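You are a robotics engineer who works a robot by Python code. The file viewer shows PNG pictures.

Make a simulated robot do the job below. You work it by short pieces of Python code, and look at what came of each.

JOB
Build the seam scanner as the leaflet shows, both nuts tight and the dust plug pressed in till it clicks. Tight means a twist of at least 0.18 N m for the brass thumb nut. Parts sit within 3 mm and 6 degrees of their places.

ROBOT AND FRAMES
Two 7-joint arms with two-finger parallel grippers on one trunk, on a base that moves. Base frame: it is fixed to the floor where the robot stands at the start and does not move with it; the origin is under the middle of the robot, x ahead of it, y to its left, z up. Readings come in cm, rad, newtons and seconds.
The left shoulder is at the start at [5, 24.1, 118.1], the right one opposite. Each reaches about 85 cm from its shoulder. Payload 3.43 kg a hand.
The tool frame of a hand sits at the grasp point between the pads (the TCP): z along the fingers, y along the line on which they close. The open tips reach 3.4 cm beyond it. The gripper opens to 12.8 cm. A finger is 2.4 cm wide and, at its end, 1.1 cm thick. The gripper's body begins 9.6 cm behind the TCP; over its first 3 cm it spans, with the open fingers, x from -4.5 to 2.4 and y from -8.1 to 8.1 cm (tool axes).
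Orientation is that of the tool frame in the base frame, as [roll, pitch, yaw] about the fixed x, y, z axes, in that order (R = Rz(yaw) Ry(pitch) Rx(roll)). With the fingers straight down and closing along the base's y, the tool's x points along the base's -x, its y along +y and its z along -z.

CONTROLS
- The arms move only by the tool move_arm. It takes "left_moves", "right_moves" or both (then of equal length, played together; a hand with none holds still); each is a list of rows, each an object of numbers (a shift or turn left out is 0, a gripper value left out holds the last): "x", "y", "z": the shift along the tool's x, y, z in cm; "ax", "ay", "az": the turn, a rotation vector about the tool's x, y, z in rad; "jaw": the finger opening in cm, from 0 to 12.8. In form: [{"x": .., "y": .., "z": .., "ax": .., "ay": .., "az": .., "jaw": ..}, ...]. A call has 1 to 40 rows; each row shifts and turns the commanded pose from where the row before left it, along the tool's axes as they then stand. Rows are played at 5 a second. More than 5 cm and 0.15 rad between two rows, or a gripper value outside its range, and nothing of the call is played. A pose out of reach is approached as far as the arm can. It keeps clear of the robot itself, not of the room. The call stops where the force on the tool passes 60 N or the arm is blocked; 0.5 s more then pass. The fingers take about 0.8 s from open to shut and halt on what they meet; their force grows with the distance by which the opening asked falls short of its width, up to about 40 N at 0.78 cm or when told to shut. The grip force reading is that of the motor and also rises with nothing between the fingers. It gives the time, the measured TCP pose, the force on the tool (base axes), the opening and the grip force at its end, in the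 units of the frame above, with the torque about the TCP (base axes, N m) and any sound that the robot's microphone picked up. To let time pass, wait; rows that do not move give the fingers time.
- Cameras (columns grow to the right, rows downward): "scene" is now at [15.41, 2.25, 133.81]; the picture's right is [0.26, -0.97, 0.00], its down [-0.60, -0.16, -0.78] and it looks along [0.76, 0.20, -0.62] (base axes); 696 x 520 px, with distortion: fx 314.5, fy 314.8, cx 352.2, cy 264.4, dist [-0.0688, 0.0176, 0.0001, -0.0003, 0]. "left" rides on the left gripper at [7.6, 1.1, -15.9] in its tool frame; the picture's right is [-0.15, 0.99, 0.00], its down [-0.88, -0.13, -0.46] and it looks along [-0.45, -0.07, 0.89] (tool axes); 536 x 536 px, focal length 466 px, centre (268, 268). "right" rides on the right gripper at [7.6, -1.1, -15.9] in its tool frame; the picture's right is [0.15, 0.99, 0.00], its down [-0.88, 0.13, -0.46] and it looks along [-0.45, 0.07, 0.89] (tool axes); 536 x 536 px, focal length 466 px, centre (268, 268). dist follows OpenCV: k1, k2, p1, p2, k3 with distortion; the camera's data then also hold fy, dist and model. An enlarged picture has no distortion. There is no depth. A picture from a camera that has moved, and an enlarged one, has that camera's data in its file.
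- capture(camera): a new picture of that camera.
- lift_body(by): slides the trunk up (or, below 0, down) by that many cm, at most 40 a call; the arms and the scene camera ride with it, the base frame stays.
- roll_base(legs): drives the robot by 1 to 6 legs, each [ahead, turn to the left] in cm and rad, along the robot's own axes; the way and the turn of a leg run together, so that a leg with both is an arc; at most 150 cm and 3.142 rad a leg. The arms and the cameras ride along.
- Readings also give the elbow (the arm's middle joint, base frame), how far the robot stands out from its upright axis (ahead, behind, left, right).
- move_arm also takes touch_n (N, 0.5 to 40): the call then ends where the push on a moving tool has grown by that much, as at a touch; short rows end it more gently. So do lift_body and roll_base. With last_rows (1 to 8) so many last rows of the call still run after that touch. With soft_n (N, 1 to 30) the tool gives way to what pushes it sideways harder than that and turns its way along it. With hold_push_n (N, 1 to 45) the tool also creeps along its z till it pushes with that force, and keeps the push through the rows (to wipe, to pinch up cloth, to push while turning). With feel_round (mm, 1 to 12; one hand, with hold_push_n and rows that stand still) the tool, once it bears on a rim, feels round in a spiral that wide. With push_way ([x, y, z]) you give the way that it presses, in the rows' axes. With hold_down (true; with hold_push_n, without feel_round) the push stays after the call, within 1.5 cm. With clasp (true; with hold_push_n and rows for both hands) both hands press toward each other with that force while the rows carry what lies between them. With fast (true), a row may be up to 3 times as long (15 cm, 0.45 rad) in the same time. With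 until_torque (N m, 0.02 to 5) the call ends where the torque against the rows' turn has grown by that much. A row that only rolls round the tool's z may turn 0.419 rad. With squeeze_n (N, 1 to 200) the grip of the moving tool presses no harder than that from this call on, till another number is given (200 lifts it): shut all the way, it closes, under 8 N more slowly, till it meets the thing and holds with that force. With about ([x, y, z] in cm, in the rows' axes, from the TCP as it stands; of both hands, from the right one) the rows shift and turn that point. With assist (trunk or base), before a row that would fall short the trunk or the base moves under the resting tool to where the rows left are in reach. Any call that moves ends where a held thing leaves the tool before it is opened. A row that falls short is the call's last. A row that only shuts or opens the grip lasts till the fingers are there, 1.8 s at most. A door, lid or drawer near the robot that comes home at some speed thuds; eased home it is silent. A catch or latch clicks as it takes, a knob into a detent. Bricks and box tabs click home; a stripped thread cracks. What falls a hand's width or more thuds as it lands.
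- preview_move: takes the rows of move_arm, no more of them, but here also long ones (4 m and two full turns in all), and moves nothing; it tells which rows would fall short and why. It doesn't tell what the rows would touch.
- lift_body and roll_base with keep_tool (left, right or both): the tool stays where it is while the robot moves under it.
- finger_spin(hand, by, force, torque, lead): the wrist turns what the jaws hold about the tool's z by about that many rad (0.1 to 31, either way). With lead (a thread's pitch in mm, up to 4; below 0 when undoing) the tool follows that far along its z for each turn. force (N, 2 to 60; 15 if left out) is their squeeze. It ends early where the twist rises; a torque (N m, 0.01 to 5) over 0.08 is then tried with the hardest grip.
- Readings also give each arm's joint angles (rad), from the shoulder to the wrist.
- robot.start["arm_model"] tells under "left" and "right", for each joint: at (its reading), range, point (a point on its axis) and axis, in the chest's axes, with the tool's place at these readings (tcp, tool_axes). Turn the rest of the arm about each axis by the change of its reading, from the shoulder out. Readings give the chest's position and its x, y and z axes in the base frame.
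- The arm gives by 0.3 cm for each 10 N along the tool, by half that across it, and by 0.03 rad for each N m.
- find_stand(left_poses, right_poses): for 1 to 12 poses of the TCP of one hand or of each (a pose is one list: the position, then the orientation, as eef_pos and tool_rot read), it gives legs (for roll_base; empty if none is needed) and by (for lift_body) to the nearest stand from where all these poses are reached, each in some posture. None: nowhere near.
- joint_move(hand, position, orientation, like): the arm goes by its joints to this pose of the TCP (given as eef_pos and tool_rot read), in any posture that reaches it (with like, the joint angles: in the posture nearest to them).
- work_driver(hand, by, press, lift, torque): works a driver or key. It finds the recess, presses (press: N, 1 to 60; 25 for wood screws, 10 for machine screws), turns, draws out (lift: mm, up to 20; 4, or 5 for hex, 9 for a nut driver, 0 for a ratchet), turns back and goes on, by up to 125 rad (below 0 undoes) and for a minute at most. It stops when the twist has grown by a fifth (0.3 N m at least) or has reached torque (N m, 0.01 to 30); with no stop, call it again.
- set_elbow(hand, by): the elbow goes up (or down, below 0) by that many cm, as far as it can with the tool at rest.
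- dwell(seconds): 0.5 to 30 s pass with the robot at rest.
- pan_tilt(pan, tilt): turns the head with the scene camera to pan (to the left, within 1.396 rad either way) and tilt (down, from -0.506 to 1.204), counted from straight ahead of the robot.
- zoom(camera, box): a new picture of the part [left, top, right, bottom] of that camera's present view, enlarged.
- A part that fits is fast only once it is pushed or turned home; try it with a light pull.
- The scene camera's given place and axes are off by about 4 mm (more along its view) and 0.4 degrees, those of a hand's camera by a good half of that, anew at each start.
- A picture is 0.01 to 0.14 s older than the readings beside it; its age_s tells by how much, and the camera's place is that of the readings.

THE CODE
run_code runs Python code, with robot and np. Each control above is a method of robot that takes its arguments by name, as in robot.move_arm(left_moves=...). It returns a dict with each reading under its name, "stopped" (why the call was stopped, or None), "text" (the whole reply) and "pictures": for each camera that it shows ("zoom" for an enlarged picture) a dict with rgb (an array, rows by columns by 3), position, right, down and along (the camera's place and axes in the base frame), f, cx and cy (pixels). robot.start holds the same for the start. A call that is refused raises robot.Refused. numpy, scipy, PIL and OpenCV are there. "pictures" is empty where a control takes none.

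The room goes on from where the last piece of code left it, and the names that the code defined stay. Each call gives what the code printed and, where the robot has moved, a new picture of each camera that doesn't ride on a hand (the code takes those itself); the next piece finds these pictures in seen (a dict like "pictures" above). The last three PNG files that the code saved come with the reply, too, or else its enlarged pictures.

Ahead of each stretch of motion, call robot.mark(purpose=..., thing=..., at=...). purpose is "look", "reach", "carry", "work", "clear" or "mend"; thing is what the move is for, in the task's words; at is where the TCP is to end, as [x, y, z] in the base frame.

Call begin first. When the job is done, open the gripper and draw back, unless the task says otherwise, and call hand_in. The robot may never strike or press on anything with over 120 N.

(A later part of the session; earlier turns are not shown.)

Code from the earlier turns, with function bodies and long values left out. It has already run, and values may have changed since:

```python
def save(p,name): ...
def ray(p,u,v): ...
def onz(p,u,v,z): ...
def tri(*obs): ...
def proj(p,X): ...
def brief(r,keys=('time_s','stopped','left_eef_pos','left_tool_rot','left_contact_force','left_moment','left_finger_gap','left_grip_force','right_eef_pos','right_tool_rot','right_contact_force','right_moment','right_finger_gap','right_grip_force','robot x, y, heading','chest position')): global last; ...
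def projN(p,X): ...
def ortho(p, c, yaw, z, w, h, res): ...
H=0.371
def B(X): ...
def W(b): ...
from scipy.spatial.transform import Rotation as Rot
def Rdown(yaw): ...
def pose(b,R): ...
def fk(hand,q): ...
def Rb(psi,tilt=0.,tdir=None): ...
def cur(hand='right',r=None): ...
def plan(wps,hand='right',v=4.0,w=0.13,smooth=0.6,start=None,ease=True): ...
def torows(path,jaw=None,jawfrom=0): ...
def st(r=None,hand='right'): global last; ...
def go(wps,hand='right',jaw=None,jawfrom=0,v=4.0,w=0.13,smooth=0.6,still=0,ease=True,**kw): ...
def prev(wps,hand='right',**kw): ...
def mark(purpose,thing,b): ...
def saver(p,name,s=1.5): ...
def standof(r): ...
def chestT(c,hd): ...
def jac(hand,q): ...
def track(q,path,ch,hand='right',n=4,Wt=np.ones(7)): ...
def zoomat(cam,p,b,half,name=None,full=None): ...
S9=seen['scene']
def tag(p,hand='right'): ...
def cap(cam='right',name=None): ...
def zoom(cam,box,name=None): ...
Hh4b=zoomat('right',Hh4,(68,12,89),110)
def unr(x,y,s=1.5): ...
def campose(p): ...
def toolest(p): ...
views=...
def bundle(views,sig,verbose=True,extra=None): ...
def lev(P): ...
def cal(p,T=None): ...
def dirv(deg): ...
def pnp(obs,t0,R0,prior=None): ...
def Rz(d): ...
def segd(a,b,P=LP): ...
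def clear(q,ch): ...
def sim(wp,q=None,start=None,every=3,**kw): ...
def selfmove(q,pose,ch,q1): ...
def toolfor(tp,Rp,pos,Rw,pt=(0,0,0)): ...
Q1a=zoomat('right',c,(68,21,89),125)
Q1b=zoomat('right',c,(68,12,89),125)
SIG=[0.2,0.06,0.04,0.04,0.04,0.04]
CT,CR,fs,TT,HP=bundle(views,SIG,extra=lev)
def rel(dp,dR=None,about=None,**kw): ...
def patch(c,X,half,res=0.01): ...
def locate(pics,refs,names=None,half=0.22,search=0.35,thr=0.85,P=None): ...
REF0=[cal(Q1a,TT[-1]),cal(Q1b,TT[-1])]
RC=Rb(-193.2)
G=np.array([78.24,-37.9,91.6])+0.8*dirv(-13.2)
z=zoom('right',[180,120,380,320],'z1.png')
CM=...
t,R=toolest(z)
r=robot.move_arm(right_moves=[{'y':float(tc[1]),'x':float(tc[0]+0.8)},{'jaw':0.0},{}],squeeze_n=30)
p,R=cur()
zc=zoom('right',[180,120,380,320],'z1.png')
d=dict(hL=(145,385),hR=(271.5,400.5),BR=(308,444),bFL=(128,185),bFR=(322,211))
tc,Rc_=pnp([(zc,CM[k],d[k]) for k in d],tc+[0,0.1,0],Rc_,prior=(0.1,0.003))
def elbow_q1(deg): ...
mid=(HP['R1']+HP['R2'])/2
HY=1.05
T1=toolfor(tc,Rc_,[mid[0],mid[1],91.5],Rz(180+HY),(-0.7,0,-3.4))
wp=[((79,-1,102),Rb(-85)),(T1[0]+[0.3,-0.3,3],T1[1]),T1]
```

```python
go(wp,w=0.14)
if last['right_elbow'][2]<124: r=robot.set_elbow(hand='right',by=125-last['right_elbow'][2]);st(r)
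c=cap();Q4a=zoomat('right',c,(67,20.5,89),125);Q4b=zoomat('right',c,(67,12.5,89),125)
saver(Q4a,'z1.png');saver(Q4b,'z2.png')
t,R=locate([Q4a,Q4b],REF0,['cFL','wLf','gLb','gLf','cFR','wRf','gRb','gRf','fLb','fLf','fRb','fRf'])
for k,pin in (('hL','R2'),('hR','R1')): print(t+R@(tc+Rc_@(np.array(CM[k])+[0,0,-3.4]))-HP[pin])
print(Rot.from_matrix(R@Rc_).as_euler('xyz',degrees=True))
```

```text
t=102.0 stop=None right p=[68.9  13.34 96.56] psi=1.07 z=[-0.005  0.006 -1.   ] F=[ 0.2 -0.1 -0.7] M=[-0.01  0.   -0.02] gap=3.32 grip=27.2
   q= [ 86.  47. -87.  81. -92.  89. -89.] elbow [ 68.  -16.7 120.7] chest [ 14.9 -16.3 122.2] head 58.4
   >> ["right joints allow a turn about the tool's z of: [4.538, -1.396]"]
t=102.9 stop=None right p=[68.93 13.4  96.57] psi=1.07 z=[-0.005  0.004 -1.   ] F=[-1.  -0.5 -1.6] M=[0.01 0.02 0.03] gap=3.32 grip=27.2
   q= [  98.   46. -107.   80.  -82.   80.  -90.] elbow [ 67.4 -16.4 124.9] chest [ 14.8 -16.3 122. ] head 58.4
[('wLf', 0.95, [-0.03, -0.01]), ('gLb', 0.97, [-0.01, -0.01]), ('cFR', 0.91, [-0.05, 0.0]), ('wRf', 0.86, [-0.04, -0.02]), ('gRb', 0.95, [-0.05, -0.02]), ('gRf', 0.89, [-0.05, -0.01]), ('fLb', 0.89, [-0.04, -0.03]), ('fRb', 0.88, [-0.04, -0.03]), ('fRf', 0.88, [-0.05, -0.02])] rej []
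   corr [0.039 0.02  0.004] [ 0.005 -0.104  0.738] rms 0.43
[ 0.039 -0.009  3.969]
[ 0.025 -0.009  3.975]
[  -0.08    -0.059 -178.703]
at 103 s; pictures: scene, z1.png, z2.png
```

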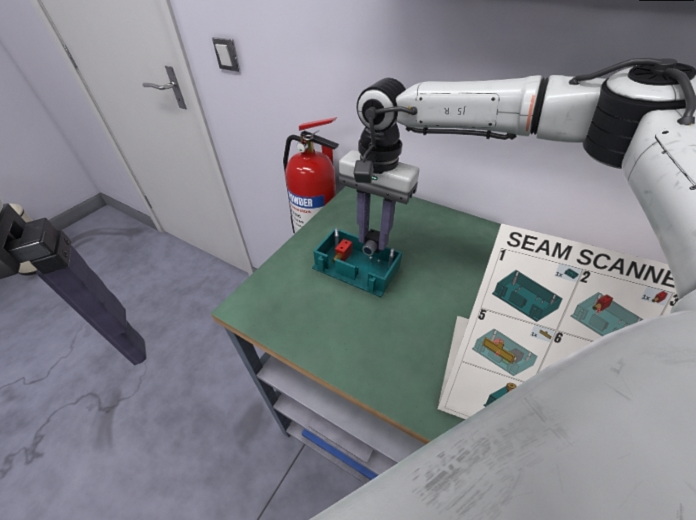

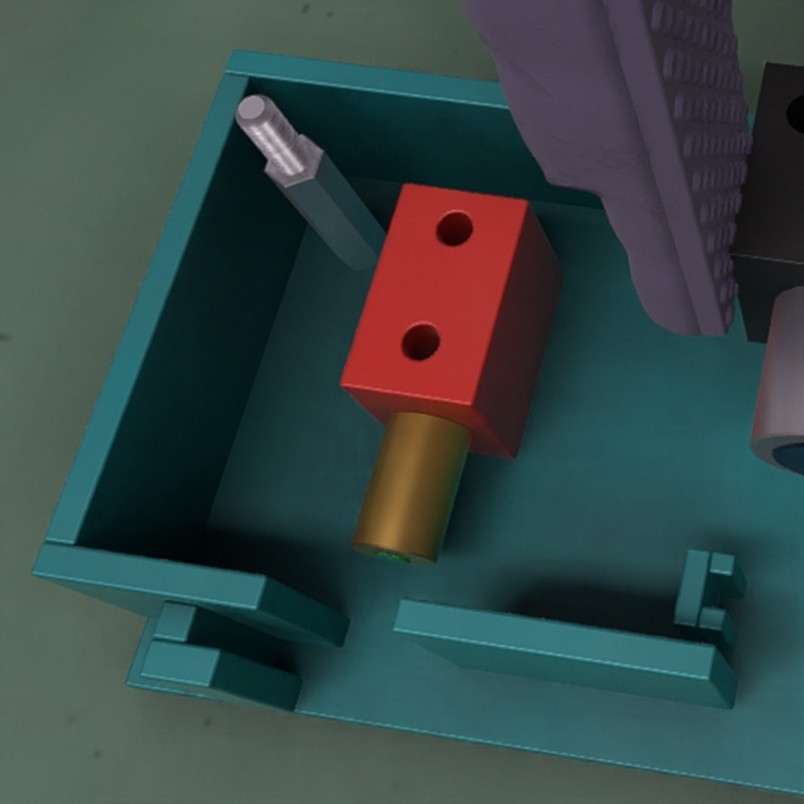

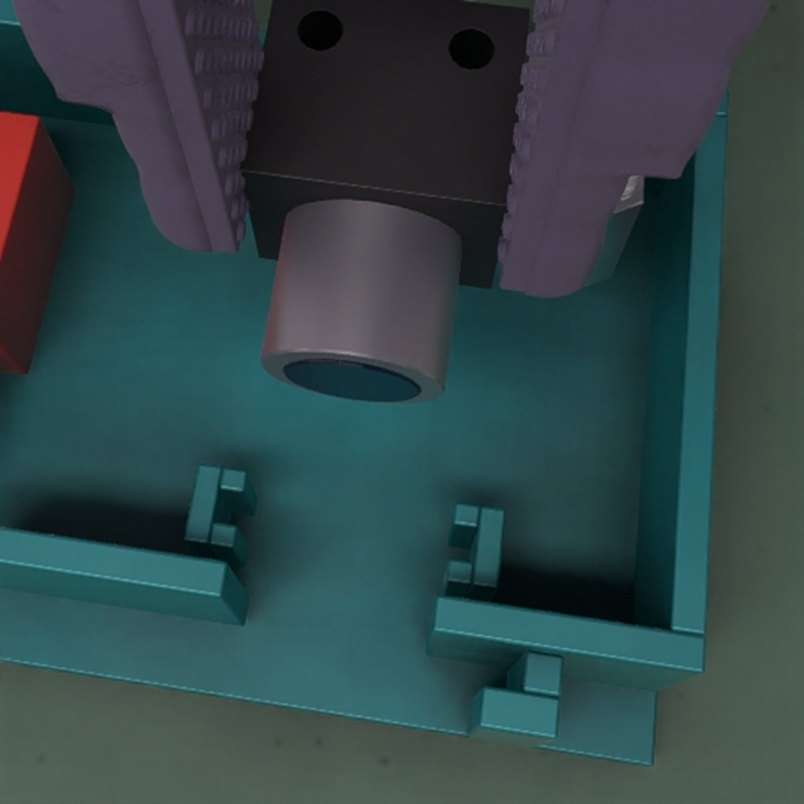

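```python
views.append([(Q4a,dict(sL=(252,108),cBL=(234,49),cFL=(32,573),wLf=(255,608),gLb=(218,650),gLf=(208,685))),
              (Q4b,dict(cFR=(703,671),wRf=(433,630),gRb=(483,688),gRf=(479,726),fLb=(242,490),fLf=(236,526),fRb=(454,525),fRf=(449,562)))]);SIG.append(0.04)
CT,CR,fs,TT,HP=bundle(views,SIG,extra=lev)
REF1=[cal(Q4a,TT[-1]),cal(Q4b,TT[-1])];REF0=[cal(Q1a,TT[5]),cal(Q1b,TT[5])]
d2=dict(hR=(320.5,30),hL=(471.5,48.5),bFR=(260,257),bFL=(492,289))
tc,Rc_=pnp([(zc,CM[k],d[k]) for k in d]+[(Q4b,CM[k],unr(*d2[k])) for k in d2],tc,Rc_,prior=(0.1,0.003));print(tc)
t,R=TT[-1]
e=np.mean([t+R@(tc+Rc_@(np.array(CM[k])+[0,0,-3.4]))-HP[pin] for k,pin in (('hL','R2'),('hR','R1'))],0);print(e)
print('laser holes',onz(REF1[0],*unr(454,228),89.4),onz(REF1[0],*unr(420,341),89.4),HP['L1'],HP['L2'])
assert np.abs(e[:2]).max()<0.15
p,R=cur()
rel([-e[0],-e[1],-3.4],v=1.2)
c=cap();Q5a=zoomat('right',c,(66,20.5,89),125);Q5b=zoomat('right',c,(66,12.5,89),125)
NF2=['cFL','wLf','gLb','gLf','cFR','wRf','gRb','gRf','fLb','fLf','fRb','fRf','sL','cBL']
t,R=locate([Q5a,Q5b],REF1,NF2)
e=np.mean([t+R@(tc+Rc_@(np.array(CM[k])+[0,0,-3.4]))-HP[pin] for k,pin in (('hL','R2'),('hR','R1'))],0);print(e,Rot.from_matrix(R@Rc_).as_euler('xyz',degrees=True))
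assert np.abs(e[:2]).max()<0.2
p,R=cur()
go([(p+[-e[0],-e[1],-0.3],R),(p+[-e[0],-e[1],-e[2]-1.9],R)],v=0.3,touch_n=5)
print('down',cur()[0]-p)
zoomat('scene',S9,(68,15,89),35,'z2.png')
```

```text
cam [-0.224  0.168  0.151] [-0.434 -0.121  0.229] sd [0.049 0.05  0.116] [0.08  0.079 0.16 ] cost 73.50136185017804
0 [ 0.059 -0.166  0.088] [-2.72  -2.405 -3.853]
1 [ 0.031  0.065 -0.009] [ 0.987 -0.276  1.083]
2 [-0.03   0.054  0.021] [ 0.62   0.285 -1.056]
3 [-0.03  -0.039 -0.019] [-0.105  0.083 -0.13 ]
4 [ 0.018 -0.007  0.024] [0.057 0.086 1.055]
5 [ 0.004 -0.034 -0.011] [-0.527 -0.202 -1.128]
6 [ 0.022  0.004 -0.015] [-0.037 -0.111  1.047]
rms 0.7268375920176096 [(5, 'gRb', array([ 1.7, -1.3]))]
   pnp px [0.4 0.3 0.4 0.4 0.3 0.1 0.2 0.7 0.2]
[-0.811  0.009  1.703]
[ 0.045 -0.029  3.93 ]
laser holes [70.155 20.638 89.4  ] [68.167 20.624 89.4  ] [70.121 20.684 87.522] [68.117 20.656 87.525]
t=104.2 stop=None right p=[68.77 13.33 93.2 ] psi=1.01 z=[-0.005  0.005 -1.   ] F=[ 0.5  0.5 -1.1] M=[ 0.01 -0.    0.  ] gap=3.32 grip=26.5
   q= [  95.   45. -107.   80.  -84.   77.  -90.] elbow [ 67.5 -16.1 123.5] chest [ 14.9 -16.3 122.1] head 58.4
   >> ["right joints allow a turn about the tool's z of: [4.538, -1.396]"]
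[('wLf', 1.0, [-0.09, -0.07]), ('gLb', 1.0, [-0.08, -0.07]), ('gLf', 0.95, [-0.09, -0.07]), ('wRf', 0.98, [-0.09, -0.03]), ('gRb', 0.99, [-0.09, -0.03]), ('gRf', 0.98, [-0.09, -0.03]), ('fLb', 0.99, [-0.1, -0.04]), ('fLf', 0.99, [-0.1, -0.05]), ('fRb', 0.98, [-0.1, -0.04]), ('fRf', 0.95, [-0.1, -0.03])] rej []
   corr [0.084 0.035 0.065] [ 0.131 -0.046  0.12 ] rms 0.2
[-0.002 -0.088  0.618] [  -0.067    0.027 -178.75 ]
t=106.0 stop=stopped in row 6 (right hand): the force on the tool changed by as much as was asked; the commanded pose now lies on the row's line, as far along as the tool got right p=[68.92 13.46 92.39] psi=1.01 z=[-0.     0.002 -1.   ] F=[ 0.3 -1.  -0.7] M=[-0.04  0.01 -0.01] gap=3.32 grip=27.2
   q= [  94.   45. -107.   79.  -85.   76.  -90.] elbow [ 67.6 -15.8 123.2] chest [ 14.8 -16.3 122. ] head 58.4
   >> ["right joints allow a turn about the tool's z of: [4.538, -1.396]", "stopped in row 6 (right hand): the force on the tool changed by as much as was asked; the commanded pose now lies on the row's line, as far along as the tool got"]
down [ 0.146  0.126 -0.81 ]
at 106 s; pictures: scene, z2.png
```

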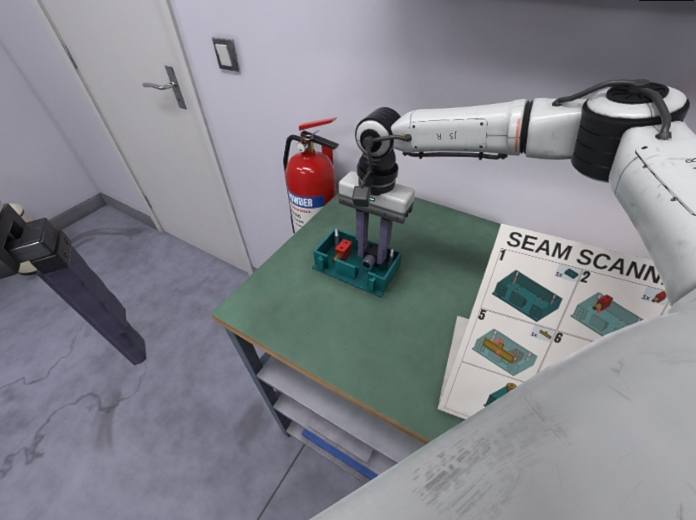

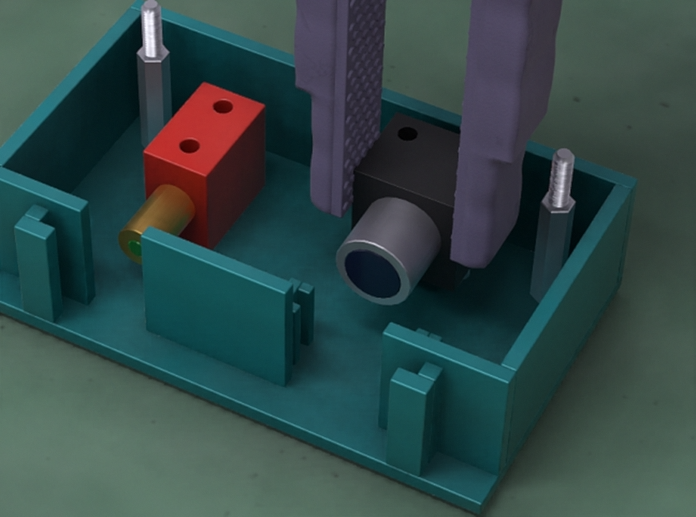

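```python
def camerr():
    c=cap();a=zoomat('right',c,(66,20.5,89),125);b=zoomat('right',c,(66,12.5,89),125)
    t,R=locate([a,b],REF1,NF2)
    es=[t+R@(tc+Rc_@(np.array(CM[k])+[0,0,-3.4]))-HP[pin] for k,pin in (('hL','R2'),('hR','R1'))];print(es,Rot.from_matrix(R@Rc_).as_euler('xyz',degrees=True))
    return np.mean(es,0)
e=camerr()
zc2=zoom('right',[180,120,380,320],'z1.png')
```

```text
[('wLf', 1.0, [0.0, -0.03]), ('gLb', 1.0, [0.0, -0.03]), ('gLf', 0.94, [0.0, -0.03]), ('wRf', 0.97, [-0.01, -0.02]), ('gRb', 0.99, [-0.01, -0.02]), ('gRf', 0.95, [-0.01, -0.02]), ('fLb', 0.99, [-0.01, -0.02]), ('fLf', 0.99, [-0.01, -0.03]), ('fRb', 0.98, [-0.01, -0.03]), ('fRf', 0.95, [-0.01, -0.02])] rej []
   corr [0.006 0.024 0.015] [ 0.042 -0.004  0.38 ] rms 0.17
[array([ 0.051,  0.045, -0.155]), array([ 0.039,  0.046, -0.157])] [   0.152    0.226 -178.822]
at 106 s; pictures: z1.png
```

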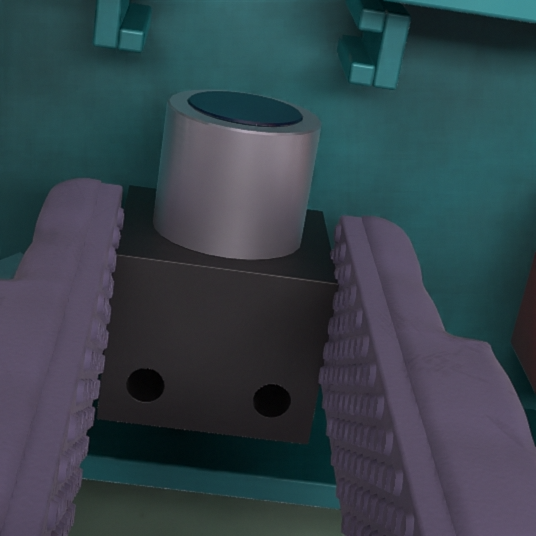

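```python
p,R=cur()
go([(p+[-0.04,-0.035,-0.05],R),(p+[-0.04,-0.035,-1.7],R)],v=0.25,touch_n=7)
print('down',cur()[0]-p)
e=camerr()
zoomat('scene',S9,(68,15,89),35,'z2.png')
```

```text
t=108.0 stop=None right p=[68.77 13.43 90.94] psi=0.95 z=[-0.002  0.005 -1.   ] F=[ 1.6 -1.6  3.9] M=[-0.17 -0.01 -0.01] gap=3.32 grip=26.5
   q= [  92.   44. -108.   79.  -85.   74.  -89.] elbow [ 67.7 -15.7 122. ] chest [ 14.8 -16.3 122.1] head 58.4
   >> ["right joints allow a turn about the tool's z of: [4.538, -1.396]"]
down [-0.15  -0.027 -1.45 ]
[('wLf', 0.99, [-0.07, -0.1]), ('wRf', 0.96, [-0.1, -0.05]), ('gRb', 0.99, [-0.1, -0.05]), ('gRf', 0.94, [-0.1, -0.05]), ('fLb', 0.99, [-0.1, -0.08]), ('fLf', 0.98, [-0.09, -0.08]), ('fRb', 0.96, [-0.11, -0.07]), ('fRf', 0.96, [-0.1, -0.06])] rej []
   corr [0.085 0.065 0.071] [0.1   0.034 0.923] rms 0.44
[array([-0.021,  0.019, -1.618]), array([-0.033,  0.02 , -1.614])] [  -0.029    0.139 -178.829]
at 108 s; pictures: scene, z2.png
```

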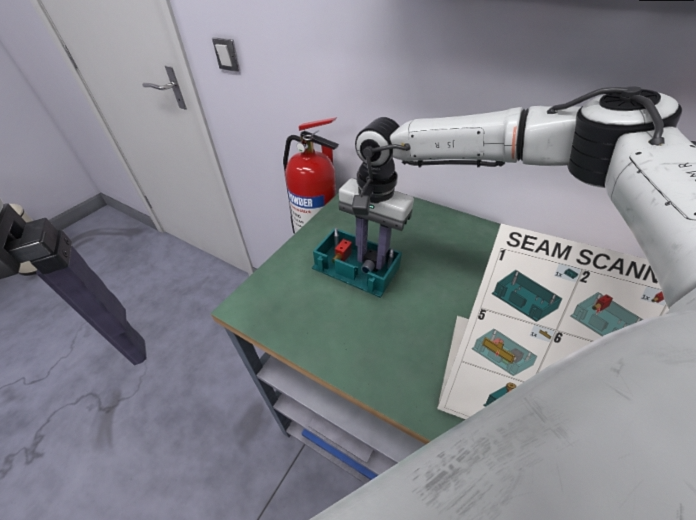

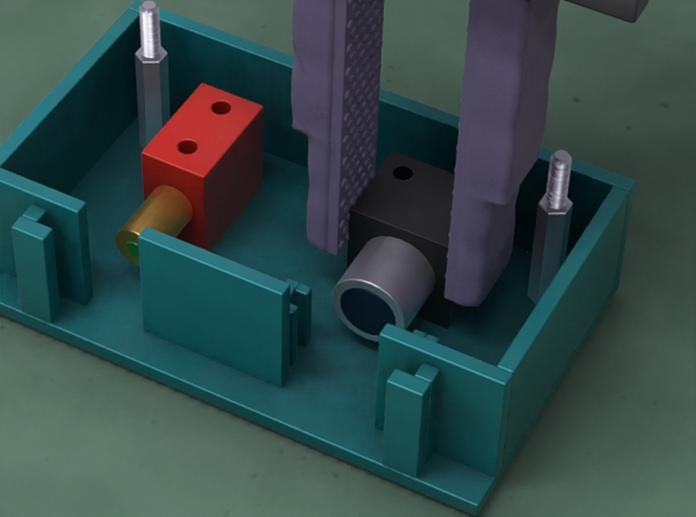

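```python
p,R=cur()
mark('clear','camera block',p+[0,0,7])
r=robot.move_arm(right_moves=[{'jaw':4.1}]);st(r)
wp=[(p+[-0.1,0,7],R),((79,-1,102),Rb(-105)),((84,-22,102),Rb(-215))]
sim(wp,w=0.145)
mark('reach','green filter',(85.35,-35.46,94.7))
go(wp,w=0.145,smooth=0.4)
r=robot.set_elbow(hand='right',by=127-last['right_elbow'][2]);st(r)
RF=Rb(-269.5)
wp=[((85.35,-35.46,99),RF)]
sim(wp+[((85.35,-35.46,94.7),None)])
zoomat('scene',S9,(68,16,89),35,'z2.png')
```

```text
t=109.2 stop=None right p=[68.74 13.44 90.94] psi=0.95 z=[-0.     0.003 -1.   ] F=[ 0.2 -0.4 -0.4] M=[0.02 0.02 0.  ] gap=4.11 grip=0.1
   q= [  92.   44. -108.   79.  -85.   74.  -89.] elbow [ 67.7 -15.7 122. ] chest [ 14.9 -16.3 122. ] head 58.4
   >> ['left_mean force: [-0.01, 0.07, -0.2]', 'right_mean force: [0.5, 0.05, -0.15]', "right joints allow a turn about the tool's z of: [4.538, -1.396]"]
rows 30 clear [4.1 2.6 4.6 7.8] wall 94.8 elbow z 120.3 125.8 err 0.0 qend [ 116.   99. -105.   89.  -94.  100.   84.]
t=115.7 stop=None right p=[ 84.26 -21.86 101.77] psi=144.99 z=[-0.005  0.002 -1.   ] F=[0.6 0.6 0.9] M=[ 0.02 -0.02 -0.02] gap=4.11 grip=0.1
   q= [ 116.   98. -106.   88.  -94.  100.   83.] elbow [ 63.  -42.9 120.5] chest [ 14.8 -16.3 122. ] head 58.4
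   >> ["right joints allow a turn about the tool's z of: [1.396, -4.363]"]
t=118.0 stop=None right p=[ 84.31 -21.86 101.61] psi=145.22 z=[-0.008  0.    -1.   ] F=[ 0.  -0.2  0.2] M=[ 0.01 -0.01  0.04] gap=4.11 grip=0.1
   q= [ 42. 102. -46.  88. -81.  87.  83.] elbow [ 62.7 -42.9 126.7] chest [ 14.9 -16.3 122. ] head 58.4
rows 11 clear [10.2  8.7  9.2  9.4] wall 95.3 elbow z 126.7 131.1 err 0.0 qend [ 42. 113. -73.  82. -67.  65. 115.]
at 118 s; pictures: scene, z2.png
```

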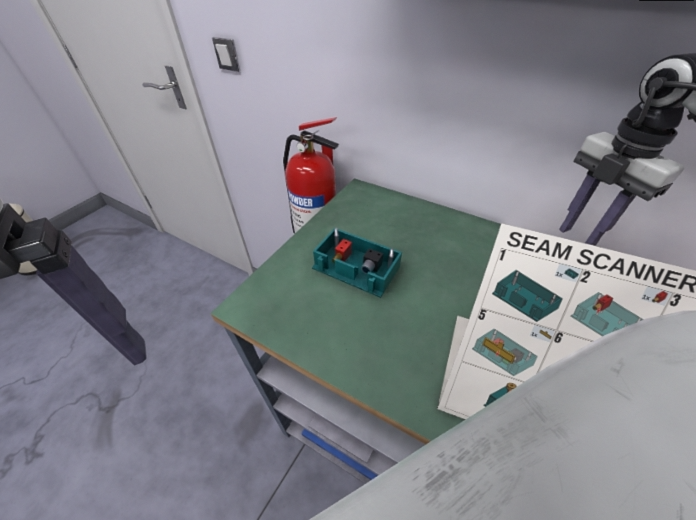

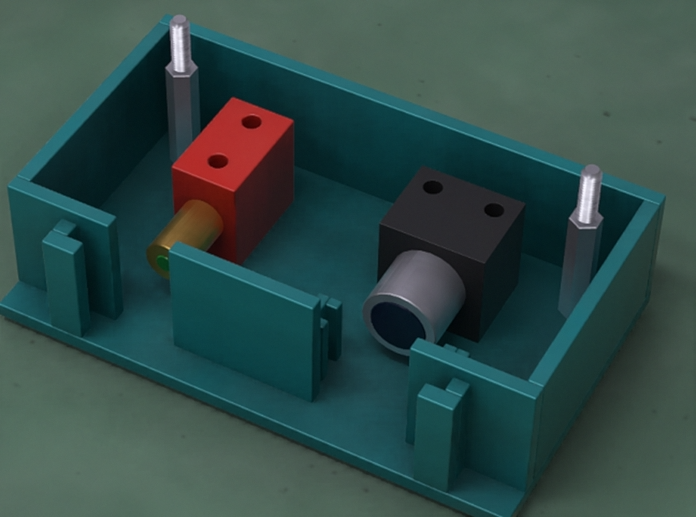

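```python
P5=cap();P5a=zoom('right',[100,20,440,360])
go([((85.35,-35.46,97.5),RF)])
P6=cap('right','z1.png');P6a=zoomat('right',P6,(85.35,-35.46,90),80,'z2.png');P6b=zoomat('right',P6,(93,-42,90),110,'z3.png')
```

```text
t=120.4 stop=None right p=[ 85.23 -35.45  97.62] psi=90.56 z=[ 0.002 -0.002 -1.   ] F=[ 0.7 -1.2 -0.4] M=[0.05 0.   0.  ] gap=4.11 grip=0.0
   q= [ 40. 115. -68.  83. -66.  69. 115.] elbow [ 58.7 -45.9 131.2] chest [ 14.9 -16.3 122. ] head 58.4
   >> ["right joints allow a turn about the tool's z of: [1.047, -5.061]"]
at 120 s; pictures: scene, z1.png, z2.png, z3.png
```

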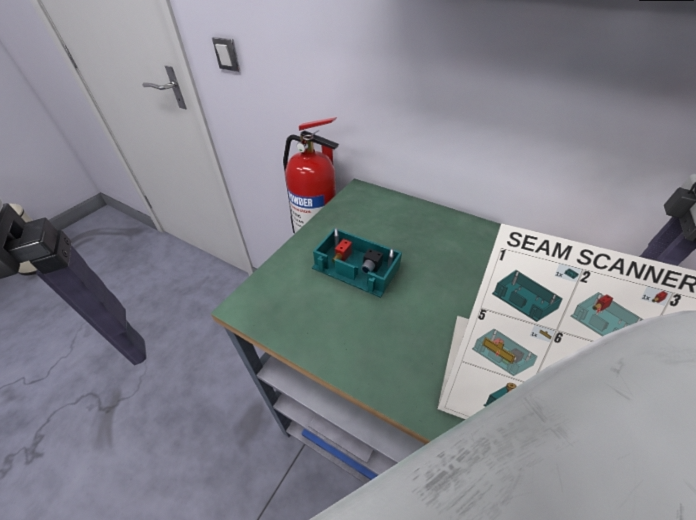

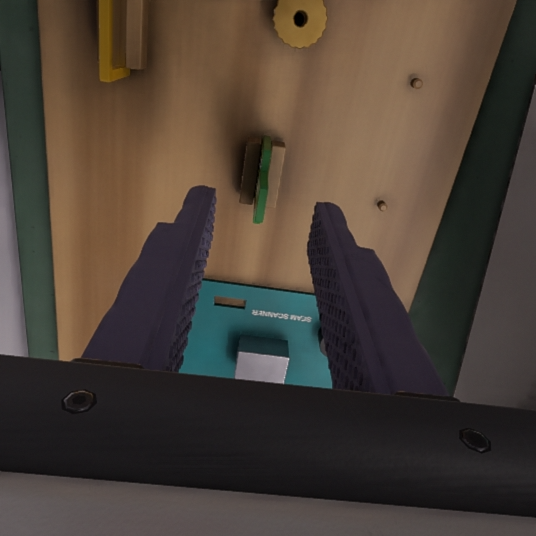

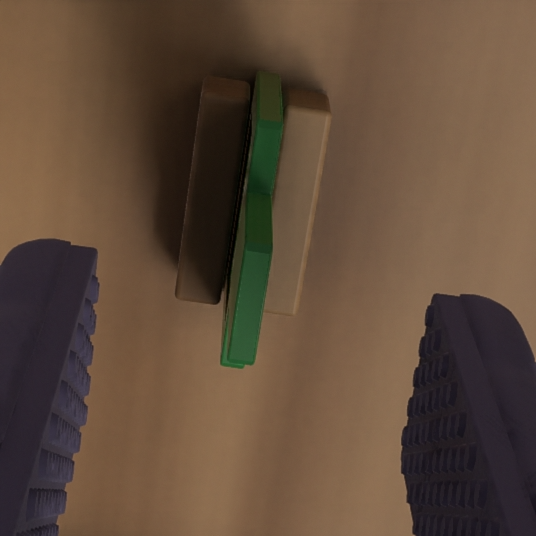

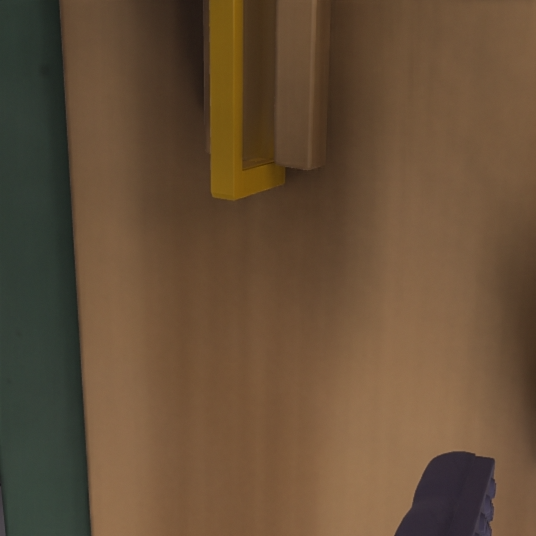

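```python
a=cal(P6a)
for n,uv,z in [('tab near',(258,249),92.93),('tab far',(241.5,364),92.93),('frame near',(270,121),90.28),('frame far',(232,367),90.28),('bottom near',(269,72),86.68)]: print(n,onz(a,*uv,z))
print('thick',onz(a,245,248,92.93)-onz(a,272,251,92.93))
print('window',onz(cal(P6b),210,197,90.1),onz(cal(P6b),234,201,90.1),onz(cal(P6b),284,186,86.68))
G=(onz(a,258,249,92.93)+onz(a,241.5,364,92.93))/2;G[2]=92.93-1.65+3.4
t,R=toolest(P6a);p,_=cur()
go([(p+G-t,RF)],jaw=2.4,v=1.0)
z=zoom('right',[190,130,350,290],'z1.png')
```

```text
tab near [ 85.335 -36.417  92.93 ]
tab far [ 85.316 -34.725  92.93 ]
frame near [ 85.334 -37.554  90.28 ]
frame far [ 85.338 -33.609  90.28 ]
bottom near [ 85.334 -37.548  86.68 ]
thick [0.37  0.014 0.   ]
window [ 93.591 -39.5    90.1  ] [ 93.138 -39.498  90.1  ] [ 93.065 -39.49   86.68 ]
t=121.9 stop=None right p=[ 85.34 -35.77  94.8 ] psi=90.56 z=[-0.001 -0.002 -1.   ] F=[ 0.4  0.2 -0.4] M=[ 0.01 -0.    0.03] gap=2.41 grip=0.1
   q= [ 39. 113. -72.  82. -66.  65. 114.] elbow [ 59.4 -45.6 130.4] chest [ 14.9 -16.3 122. ] head 58.4
   >> ["right joints allow a turn about the tool's z of: [1.047, -5.061]"]
at 122 s; pictures: scene, z1.png
```

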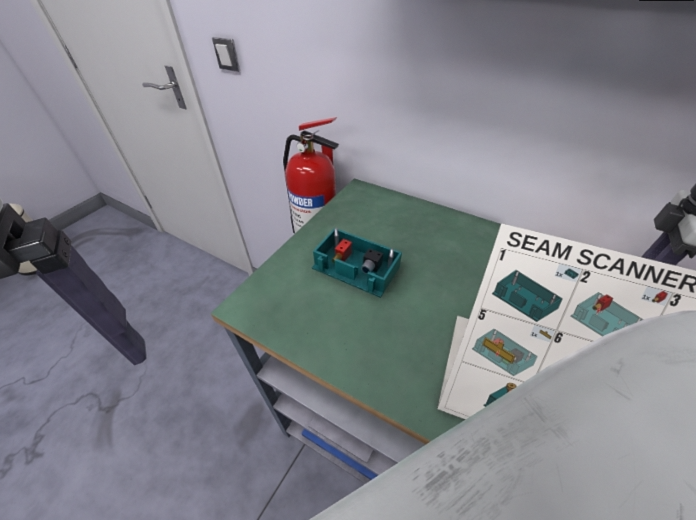

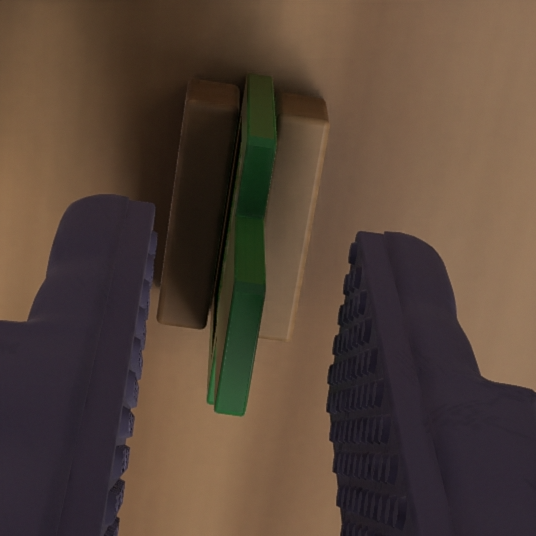

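```python
FM=dict(bn=(1.98,0,0),fn=(1.98,0,3.6),tn=(0.85,0,6.25),tf=(-0.85,0,6.25),tb=(0.85,0,3.6))
d=dict(bn=(259,76),fn=(261,138),tn=(250,281),tf=(229.5,415),tb=(251,215))
t,R=toolest(z)
tf,Rf=pnp([(z,FM[k],d[k]) for k in d],R.T@(np.array([85.33,-35.57,86.68])-t),R.T@Rz(-90),prior=(0.07,0.002));print(tf,Rf,t+R@tf)
tabc=tf+Rf@[0,0,5.4];print(tabc)
assert abs(tabc[1])<0.3
r=robot.move_arm(right_moves=[{'y':float(tabc[1]),'x':float(tabc[0]),'z':0.1},{'jaw':0.0},{}],squeeze_n=25);st(r)
assert 0.05<r['right_finger_gap']<0.6
p,R=cur()
mark('carry','green filter',(65.35,13.4,93.9))
wp=[(p+[0,0,5],R),((84,-22,103),Rb(-225))]
sim(wp,v=3.0)
go(wp,v=3.0,smooth=0.4)
zf=zoom('right',[190,130,350,290],'z1.png')
P7=cap();zoomat('scene',seen['scene'],(84,-22,98),35,'z2.png')
```

```text
pnp px [2.6 2.2 4.8 2.9 2.8]
[-0.17  -0.029  8.177] [[ 1.     0.008  0.006]
 [ 0.008 -1.     0.001]
 [ 0.006 -0.001 -1.   ]] [ 85.332 -35.63   86.597]
[-0.137 -0.024  2.777]
t=123.5 stop=None right p=[ 85.31 -35.48  94.58] psi=90.56 z=[-0.001 -0.002 -1.   ] F=[-0.4  0.3 -0.2] M=[-0.   -0.01 -0.01] gap=0.29 grip=25.3
   q= [ 39. 113. -72.  82. -66.  64. 114.] elbow [ 59.4 -45.4 130.6] chest [ 14.9 -16.3 122. ] head 58.4
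   >> ['left_mean force: [-0.02, -0.3, -0.26]', 'right_mean force: [0.02, -0.33, -0.13]', "right joints allow a turn about the tool's z of: [1.047, -5.061]"]
rows 10 clear [11.7 10.2  9.4  9.4] wall 94.0 elbow z 128.2 131.9 err 0.0 qend [ 37. 105. -42.  89. -78.  86.  93.]
t=126.1 stop=None right p=[ 83.98 -21.92 103.09] psi=134.68 z=[ 0.005  0.004 -1.   ] F=[ 0.6  0.4 -0.2] M=[0.01 0.02 0.  ] gap=0.3 grip=25.0
   q= [ 37. 104. -42.  89. -78.  86.  93.] elbow [ 62.3 -42.8 128.4] chest [ 14.8 -16.3 122.1] head 58.4
   >> ["right joints allow a turn about the tool's z of: [1.396, -4.538]"]
at 126 s; pictures: scene, z1.png, z2.png
```

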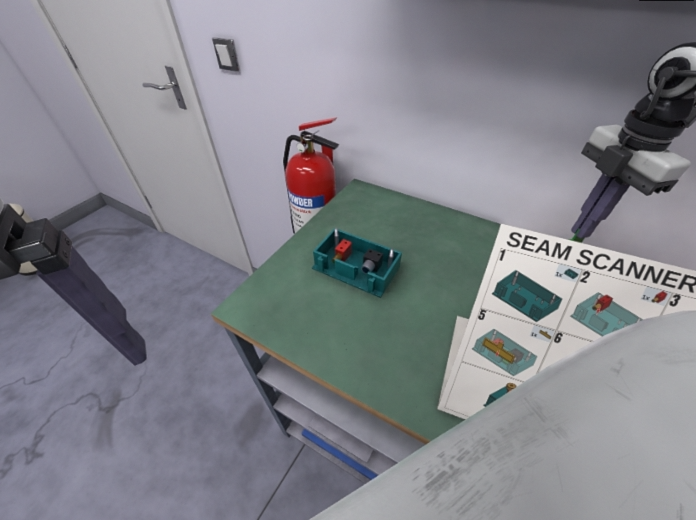

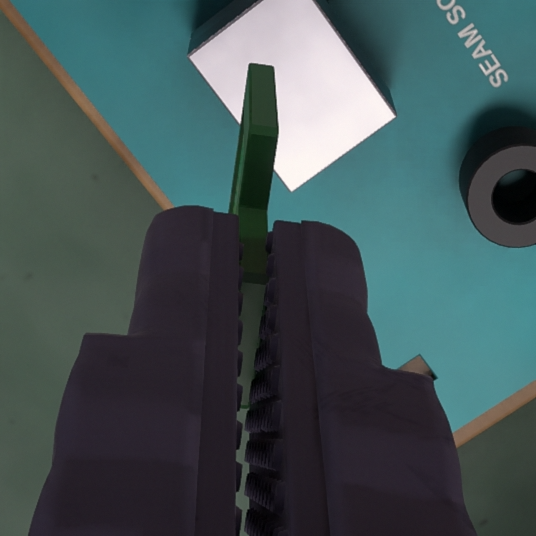

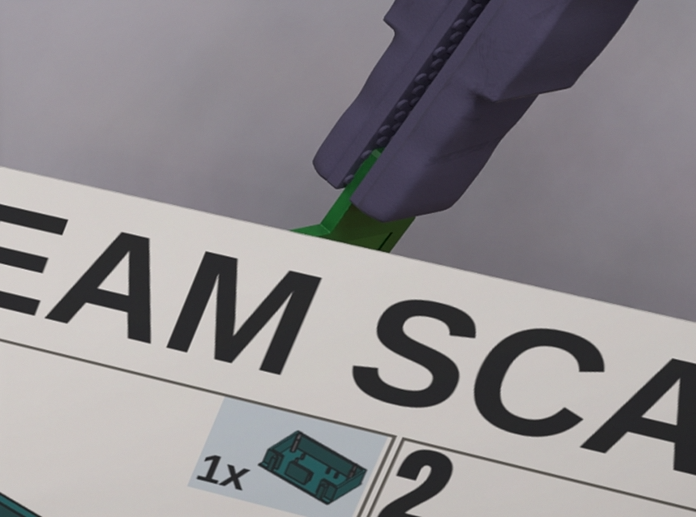

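```python
d=dict(bn=(261,65),fn=(262,131),tn=(253,279),tb=(253,207))
tf,Rf=pnp([(zf,FM[k],d[k]) for k in d],np.array([0,0,7.98]),Rot.from_euler('y',-0.004).as_matrix()@np.diag([1.,-1,-1]),prior=(np.array([0.1,0.03,0.04]),0.0015));print(tf,Rf)
r=robot.set_elbow(hand='right',by=119.3-last['right_elbow'][2]);st(r)
FS=np.mean([HP[k] for k in ('fLb','fLf','fRb','fRf')],0);print(FS)
T1=toolfor(tf,Rf,[FS[0],FS[1],90.6],Rz(90+HY));print(T1)
wp=[((78,-1,103),Rb(-150)),(T1[0]+[0.3,-0.3,3],T1[1]),T1]
sim(wp+[(T1[0]-[0,0,4.7],None)],w=0.14)
go(wp,w=0.14)
c=cap();Q6a=zoomat('right',c,(66,20,89),110);Q6b=zoomat('right',c,(66,13,89),110)
saver(Q6a,'z1.png');saver(Q6b,'z2.png');zoomat('scene',seen['scene'],(66,13.5,91),30,'z3.png')
```

```text
pnp px [0.6 3.7 0.7 3.3]
[-0.001 -0.011  8.003] [[ 1.    -0.     0.004]
 [-0.    -1.     0.001]
 [ 0.004 -0.001 -1.   ]]
t=128.9 stop=None right p=[ 83.99 -21.94 103.04] psi=134.68 z=[ 0.003  0.006 -1.   ] F=[-0.1 -0.7  0.1] M=[ 0.01 -0.04 -0.03] gap=0.3 grip=24.3
   q= [ 134.  100. -118.   89.  -97.  105.   94.] elbow [ 63.2 -42.7 119.2] chest [ 14.9 -16.3 122.1] head 58.4
[65.335 13.427 88.215]
(array([65.343, 13.397, 98.603]), array([[-0.018,  1.   ,  0.   ],
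       [ 1.   ,  0.018,  0.004],
       [ 0.004,  0.001, -1.   ]]))
rows 21 clear [ 2.7  1.2  3.4 10.8] wall 94.0 elbow z 118.9 129.9 err 0.0 qend [ 104.   43. -120.   87.  -78.   71.    7.]
t=133.4 stop=None right p=[65.31 13.2  98.47] psi=-89.07 z=[-0.004  0.001 -1.   ] F=[-0.2 -0.   0. ] M=[ 0.02 -0.02  0.  ] gap=0.3 grip=24.6
   q= [ 108.   44. -118.   88.  -76.   76.    6.] elbow [ 67.1 -15.8 128.6] chest [ 14.9 -16.3 122. ] head 58.4
   >> ["right joints allow a turn about the tool's z of: [2.967, -3.142]"]
at 133 s; pictures: scene, z1.png, z2.png, z3.png
```

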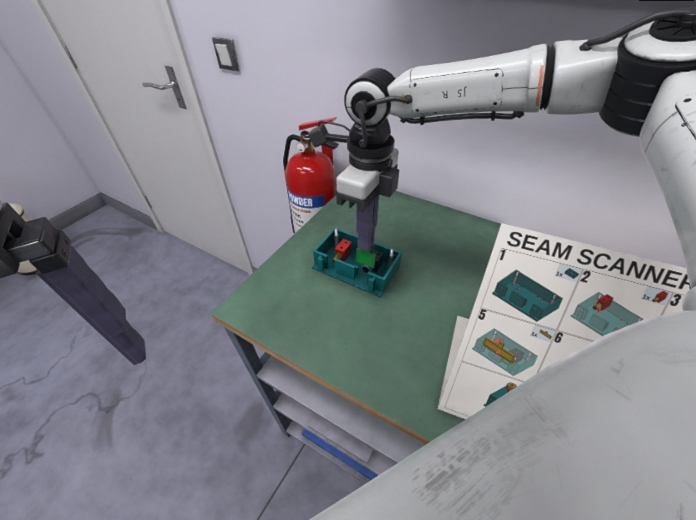

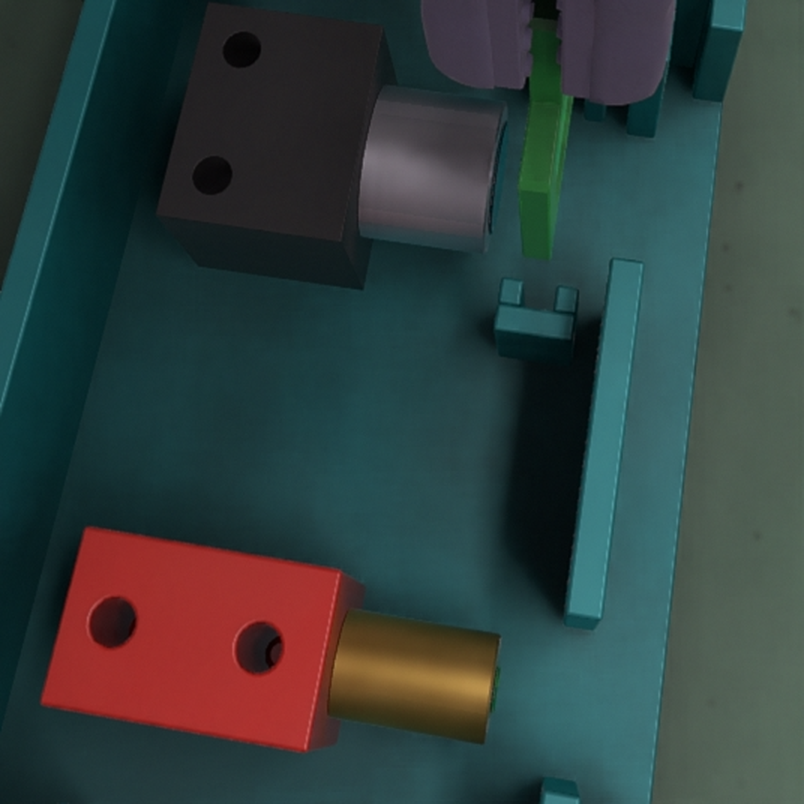

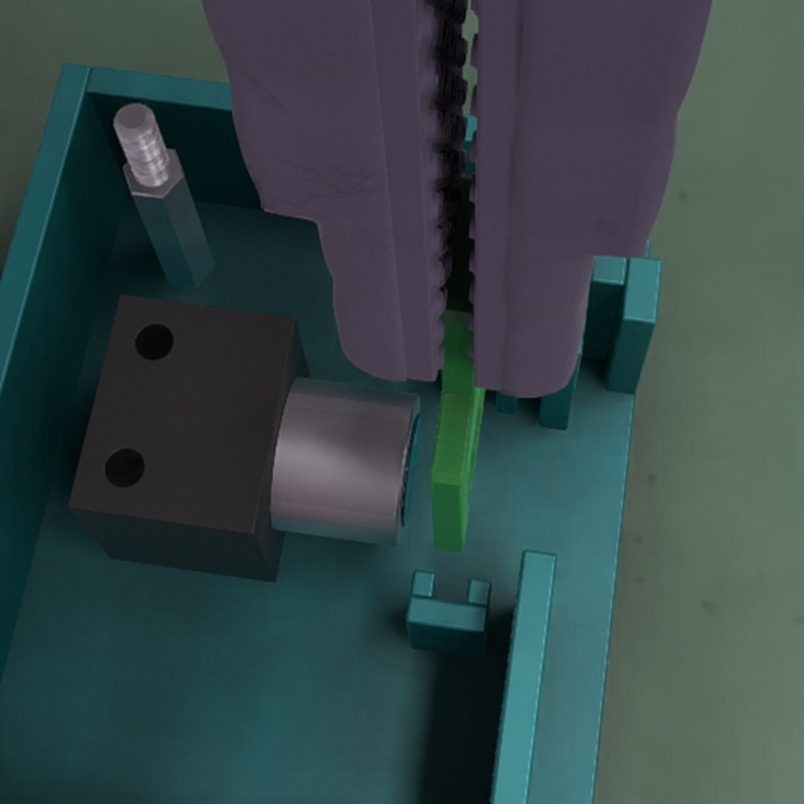

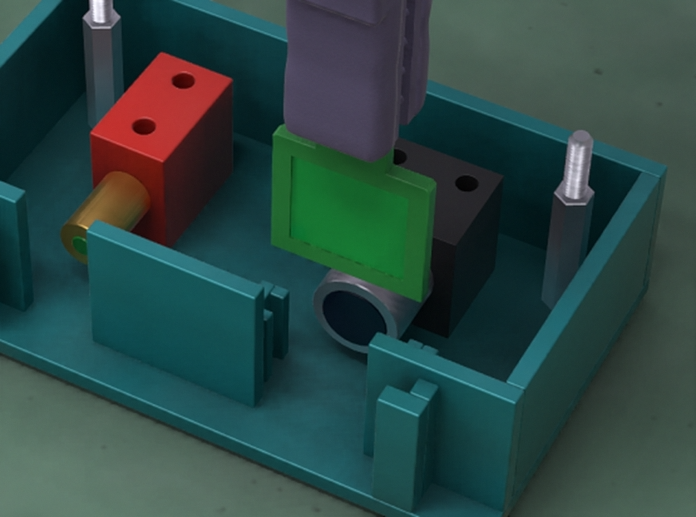

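```python
views.append([(Q6a,dict(wLf=(579,798),fLb=(523,281),fLf=(557,285))),
              (Q6b,dict(sR=(132,117),cBR=(63,64),fLb=(434,573),fLf=(470,578),gRb=(624,320),gRf=(656,323)))]);SIG.append(0.04)
CT,CR,fs,TT,HP=bundle(views,SIG,extra=lev)
REF2=[cal(Q6a,TT[-1]),cal(Q6b,TT[-1])]
zt=HP['fLb'][2]
eL=(onz(REF2[1],*unr(432,597),zt)+onz(REF2[1],*unr(467,602),zt))/2
h4=cal(Hh4b,TT[3]);eR=(onz(h4,*unr(548,393),zt)+onz(h4,*unr(577,391),zt))/2
print(eL,eR,onz(h4,*unr(593,623),zt),onz(cal(Q4b,TT[6]),*unr(474,545),zt),onz(cal(Q4b,TT[6]),*unr(216,507),zt))
d2=dict(bn=(448.5,548.5),fn=(446,477))
tf,Rf=pnp([(zf,FM[k],d[k]) for k in d]+[(Q6b,FM[k],unr(*d2[k])) for k in d2],tf,Rf,prior=(np.array([0.1,0.03,0.04]),0.0015));print(tf,Rf)
def ferr(t,R):
    a,b=t+R@(tf+Rf@[1.98,0,0])-eL,t+R@(tf+Rf@[-1.98,0,0])-eR
    print('left end',a,'right end',b,Rot.from_matrix(R@Rf).as_euler('xyz',degrees=True));return (a+b)/2
e=ferr(*TT[-1])
XP={k:HP[k] for k in ('sR','cBR','fLb','fLf','gRf')}
for n,(i,uv,z_) in dict(m1=(0,(611,257),89.92),m2=(0,(644,262),89.92),m3=(0,(565,614),89.92),m4=(0,(601,620),89.92),h1=(0,(241,49),89.35),h2=(0,(212,175),89.35),h3=(0,(88,527),89.4),h4=(0,(341,569),89.4),p1=(1,(408,620),zt),p2=(1,(485,630),zt)).items(): XP[n]=onz(REF2[i],*unr(*uv),z_)
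assert np.abs(e[:2]).max()<0.35
rel([-e[0],-e[1],-e[2]+0.4],v=0.7)
def flook():
    c=cap();a=zoomat('right',c,(66,19.5,89),110);b=zoomat('right',c,(66.5,14,89),110)
    e=ferr(*locate([a,b],REF2,P=XP));saver(b,'z1.png');return e
e=flook()
zoomat('scene',seen['scene'],(65.5,13.5,89.5),22,'z3.png')
```

```text
cam [-0.184  0.183  0.09 ] [-0.439 -0.138  0.254] sd [0.046 0.046 0.114] [0.077 0.078 0.153] cost 84.28397034070149
0 [ 0.011 -0.186  0.108] [-2.74  -2.216 -4.097]
1 [0.019 0.075 0.012] [ 0.944 -0.288  0.854]
2 [-0.05   0.041  0.019] [ 0.604  0.385 -1.275]
3 [-0.06  -0.043 -0.021] [-0.135  0.211 -0.321]
4 [-0.003  0.004  0.022] [0.11  0.144 0.951]
5 [ 0.002 -0.032 -0.022] [-0.47 -0.17 -1.33]
6 [ 0.019 -0.015 -0.026] [-0.13  -0.112  0.849]
7 [0.083 0.019 0.018] [-0.005 -0.335  0.966]
rms 0.7337777247839109 [(5, 'gRb', array([ 1.8, -1.3]))]
[65.278 15.452 88.2  ] [65.32  11.398 88.2  ] [65.318 15.482 88.2  ] [65.341 11.404 88.2  ] [65.258 15.462 88.2  ]
   pnp px [1.  3.  0.7 3.7 0.4 2.4]
[0.001 0.006 8.026] [[ 1.    -0.001  0.004]
 [-0.001 -1.     0.001]
 [ 0.004 -0.001 -1.   ]]
left end [ 0.032 -0.234  2.272] right end [ 0.058 -0.139  2.283] [ 0.156  0.154 90.979]
t=134.6 stop=None right p=[65.23 13.46 96.74] psi=-89.07 z=[-0.004  0.001 -1.   ] F=[-0.2  0.7 -0.3] M=[-0.   -0.01  0.01] gap=0.3 grip=25.3
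   q= [ 106.   43. -118.   87.  -77.   74.    6.] elbow [ 66.9 -15.8 127.8] chest [ 14.9 -16.3 122. ] head 58.4
   >> ["right joints allow a turn about the tool's z of: [2.967, -3.142]"]
[('gRf', 0.99, [-0.08, 0.1]), ('m1', 0.93, [-0.07, 0.1]), ('m2', 0.9, [-0.07, 0.1]), ('m3', 0.99, [-0.07, 0.1]), ('m4', 0.97, [-0.07, 0.1]), ('h1', 0.93, [-0.08, 0.1]), ('h2', 0.89, [-0.08, 0.09]), ('h4', 0.99, [-0.07, 0.09]), ('p1', 0.99, [-0.07, 0.1]), ('p2', 0.98, [-0.07, 0.11])] rej []
   corr [ 0.071 -0.095  0.012] [-0.135 -0.112  0.266] rms 0.22
left end [-0.007 -0.055  0.412] right end [0.014 0.04  0.424] [ 0.181  0.177 90.905]
at 135 s; pictures: scene, z1.png, z3.png
```

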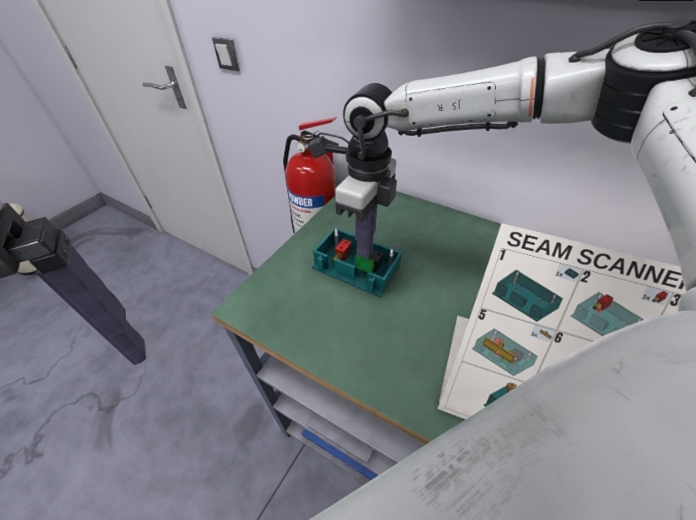

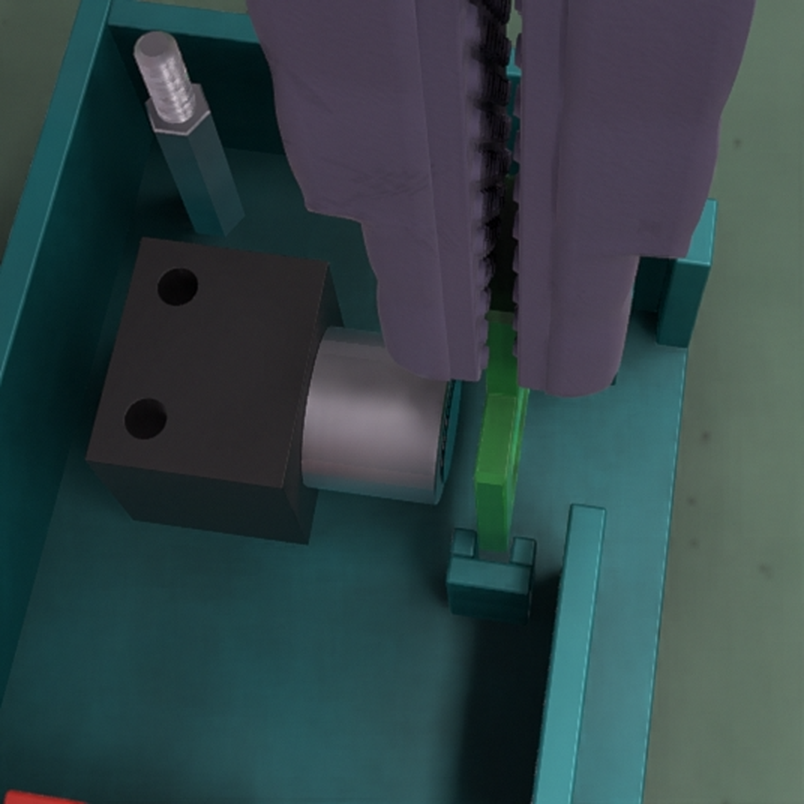

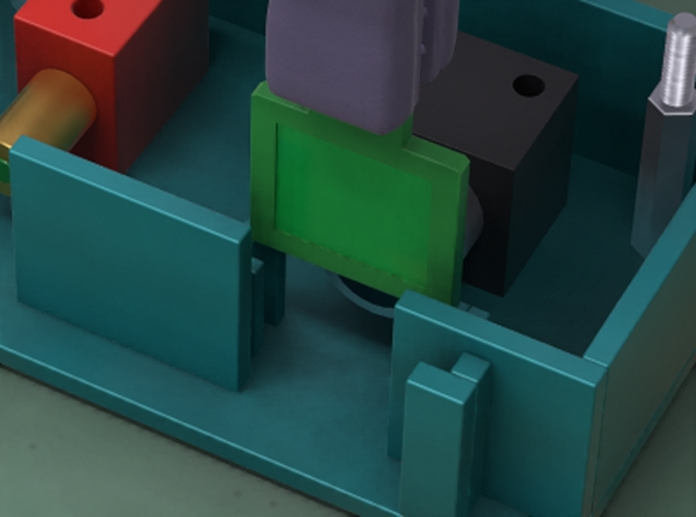

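```python
p,R=cur()
go([(p+[0,0.008,-2.85],R)],v=0.3,touch_n=4)
print('down',cur()[0]-p)
e=flook()
zoomat('scene',seen['scene'],(65.5,13.5,89),22,'z3.png')
```

```text
t=137.8 stop=stopped in row 12 (right hand): the force on the tool changed by as much as was asked; the commanded pose now lies on the row's line, as far along as the tool got right p=[65.34 13.54 94.06] psi=-89.07 z=[-0.004  0.001 -1.   ] F=[-0.4  0.1  1.3] M=[-0.    0.04 -0.05] gap=0.3 grip=24.3
   q= [ 103.   43. -118.   86.  -78.   72.    7.] elbow [ 67.3 -15.  127.1] chest [ 14.8 -16.3 122. ] head 58.4
   >> ["right joints allow a turn about the tool's z of: [2.967, -3.142]", "stopped in row 12 (right hand): the force on the tool changed by as much as was asked; the commanded pose now lies on the row's line, as far along as the tool got"]
down [ 0.118  0.083 -2.68 ]
[('gRf', 0.98, [-0.04, 0.13]), ('m1', 0.94, [-0.03, 0.14]), ('m3', 0.98, [-0.03, 0.16]), ('m4', 0.94, [-0.04, 0.15]), ('h1', 0.92, [-0.02, 0.14]), ('h2', 0.87, [-0.02, 0.14]), ('h4', 0.99, [-0.03, 0.15]), ('p1', 0.98, [-0.03, 0.15]), ('p2', 0.95, [-0.03, 0.16])] rej []
   corr [ 0.032 -0.153 -0.03 ] [-0.083 -0.018 -0.027] rms 0.29
left end [-0.026 -0.028 -2.237] right end [-0.005  0.067 -2.226] [ 0.209  0.16  90.913]
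at 138 s; pictures: scene, z1.png, z3.png
```

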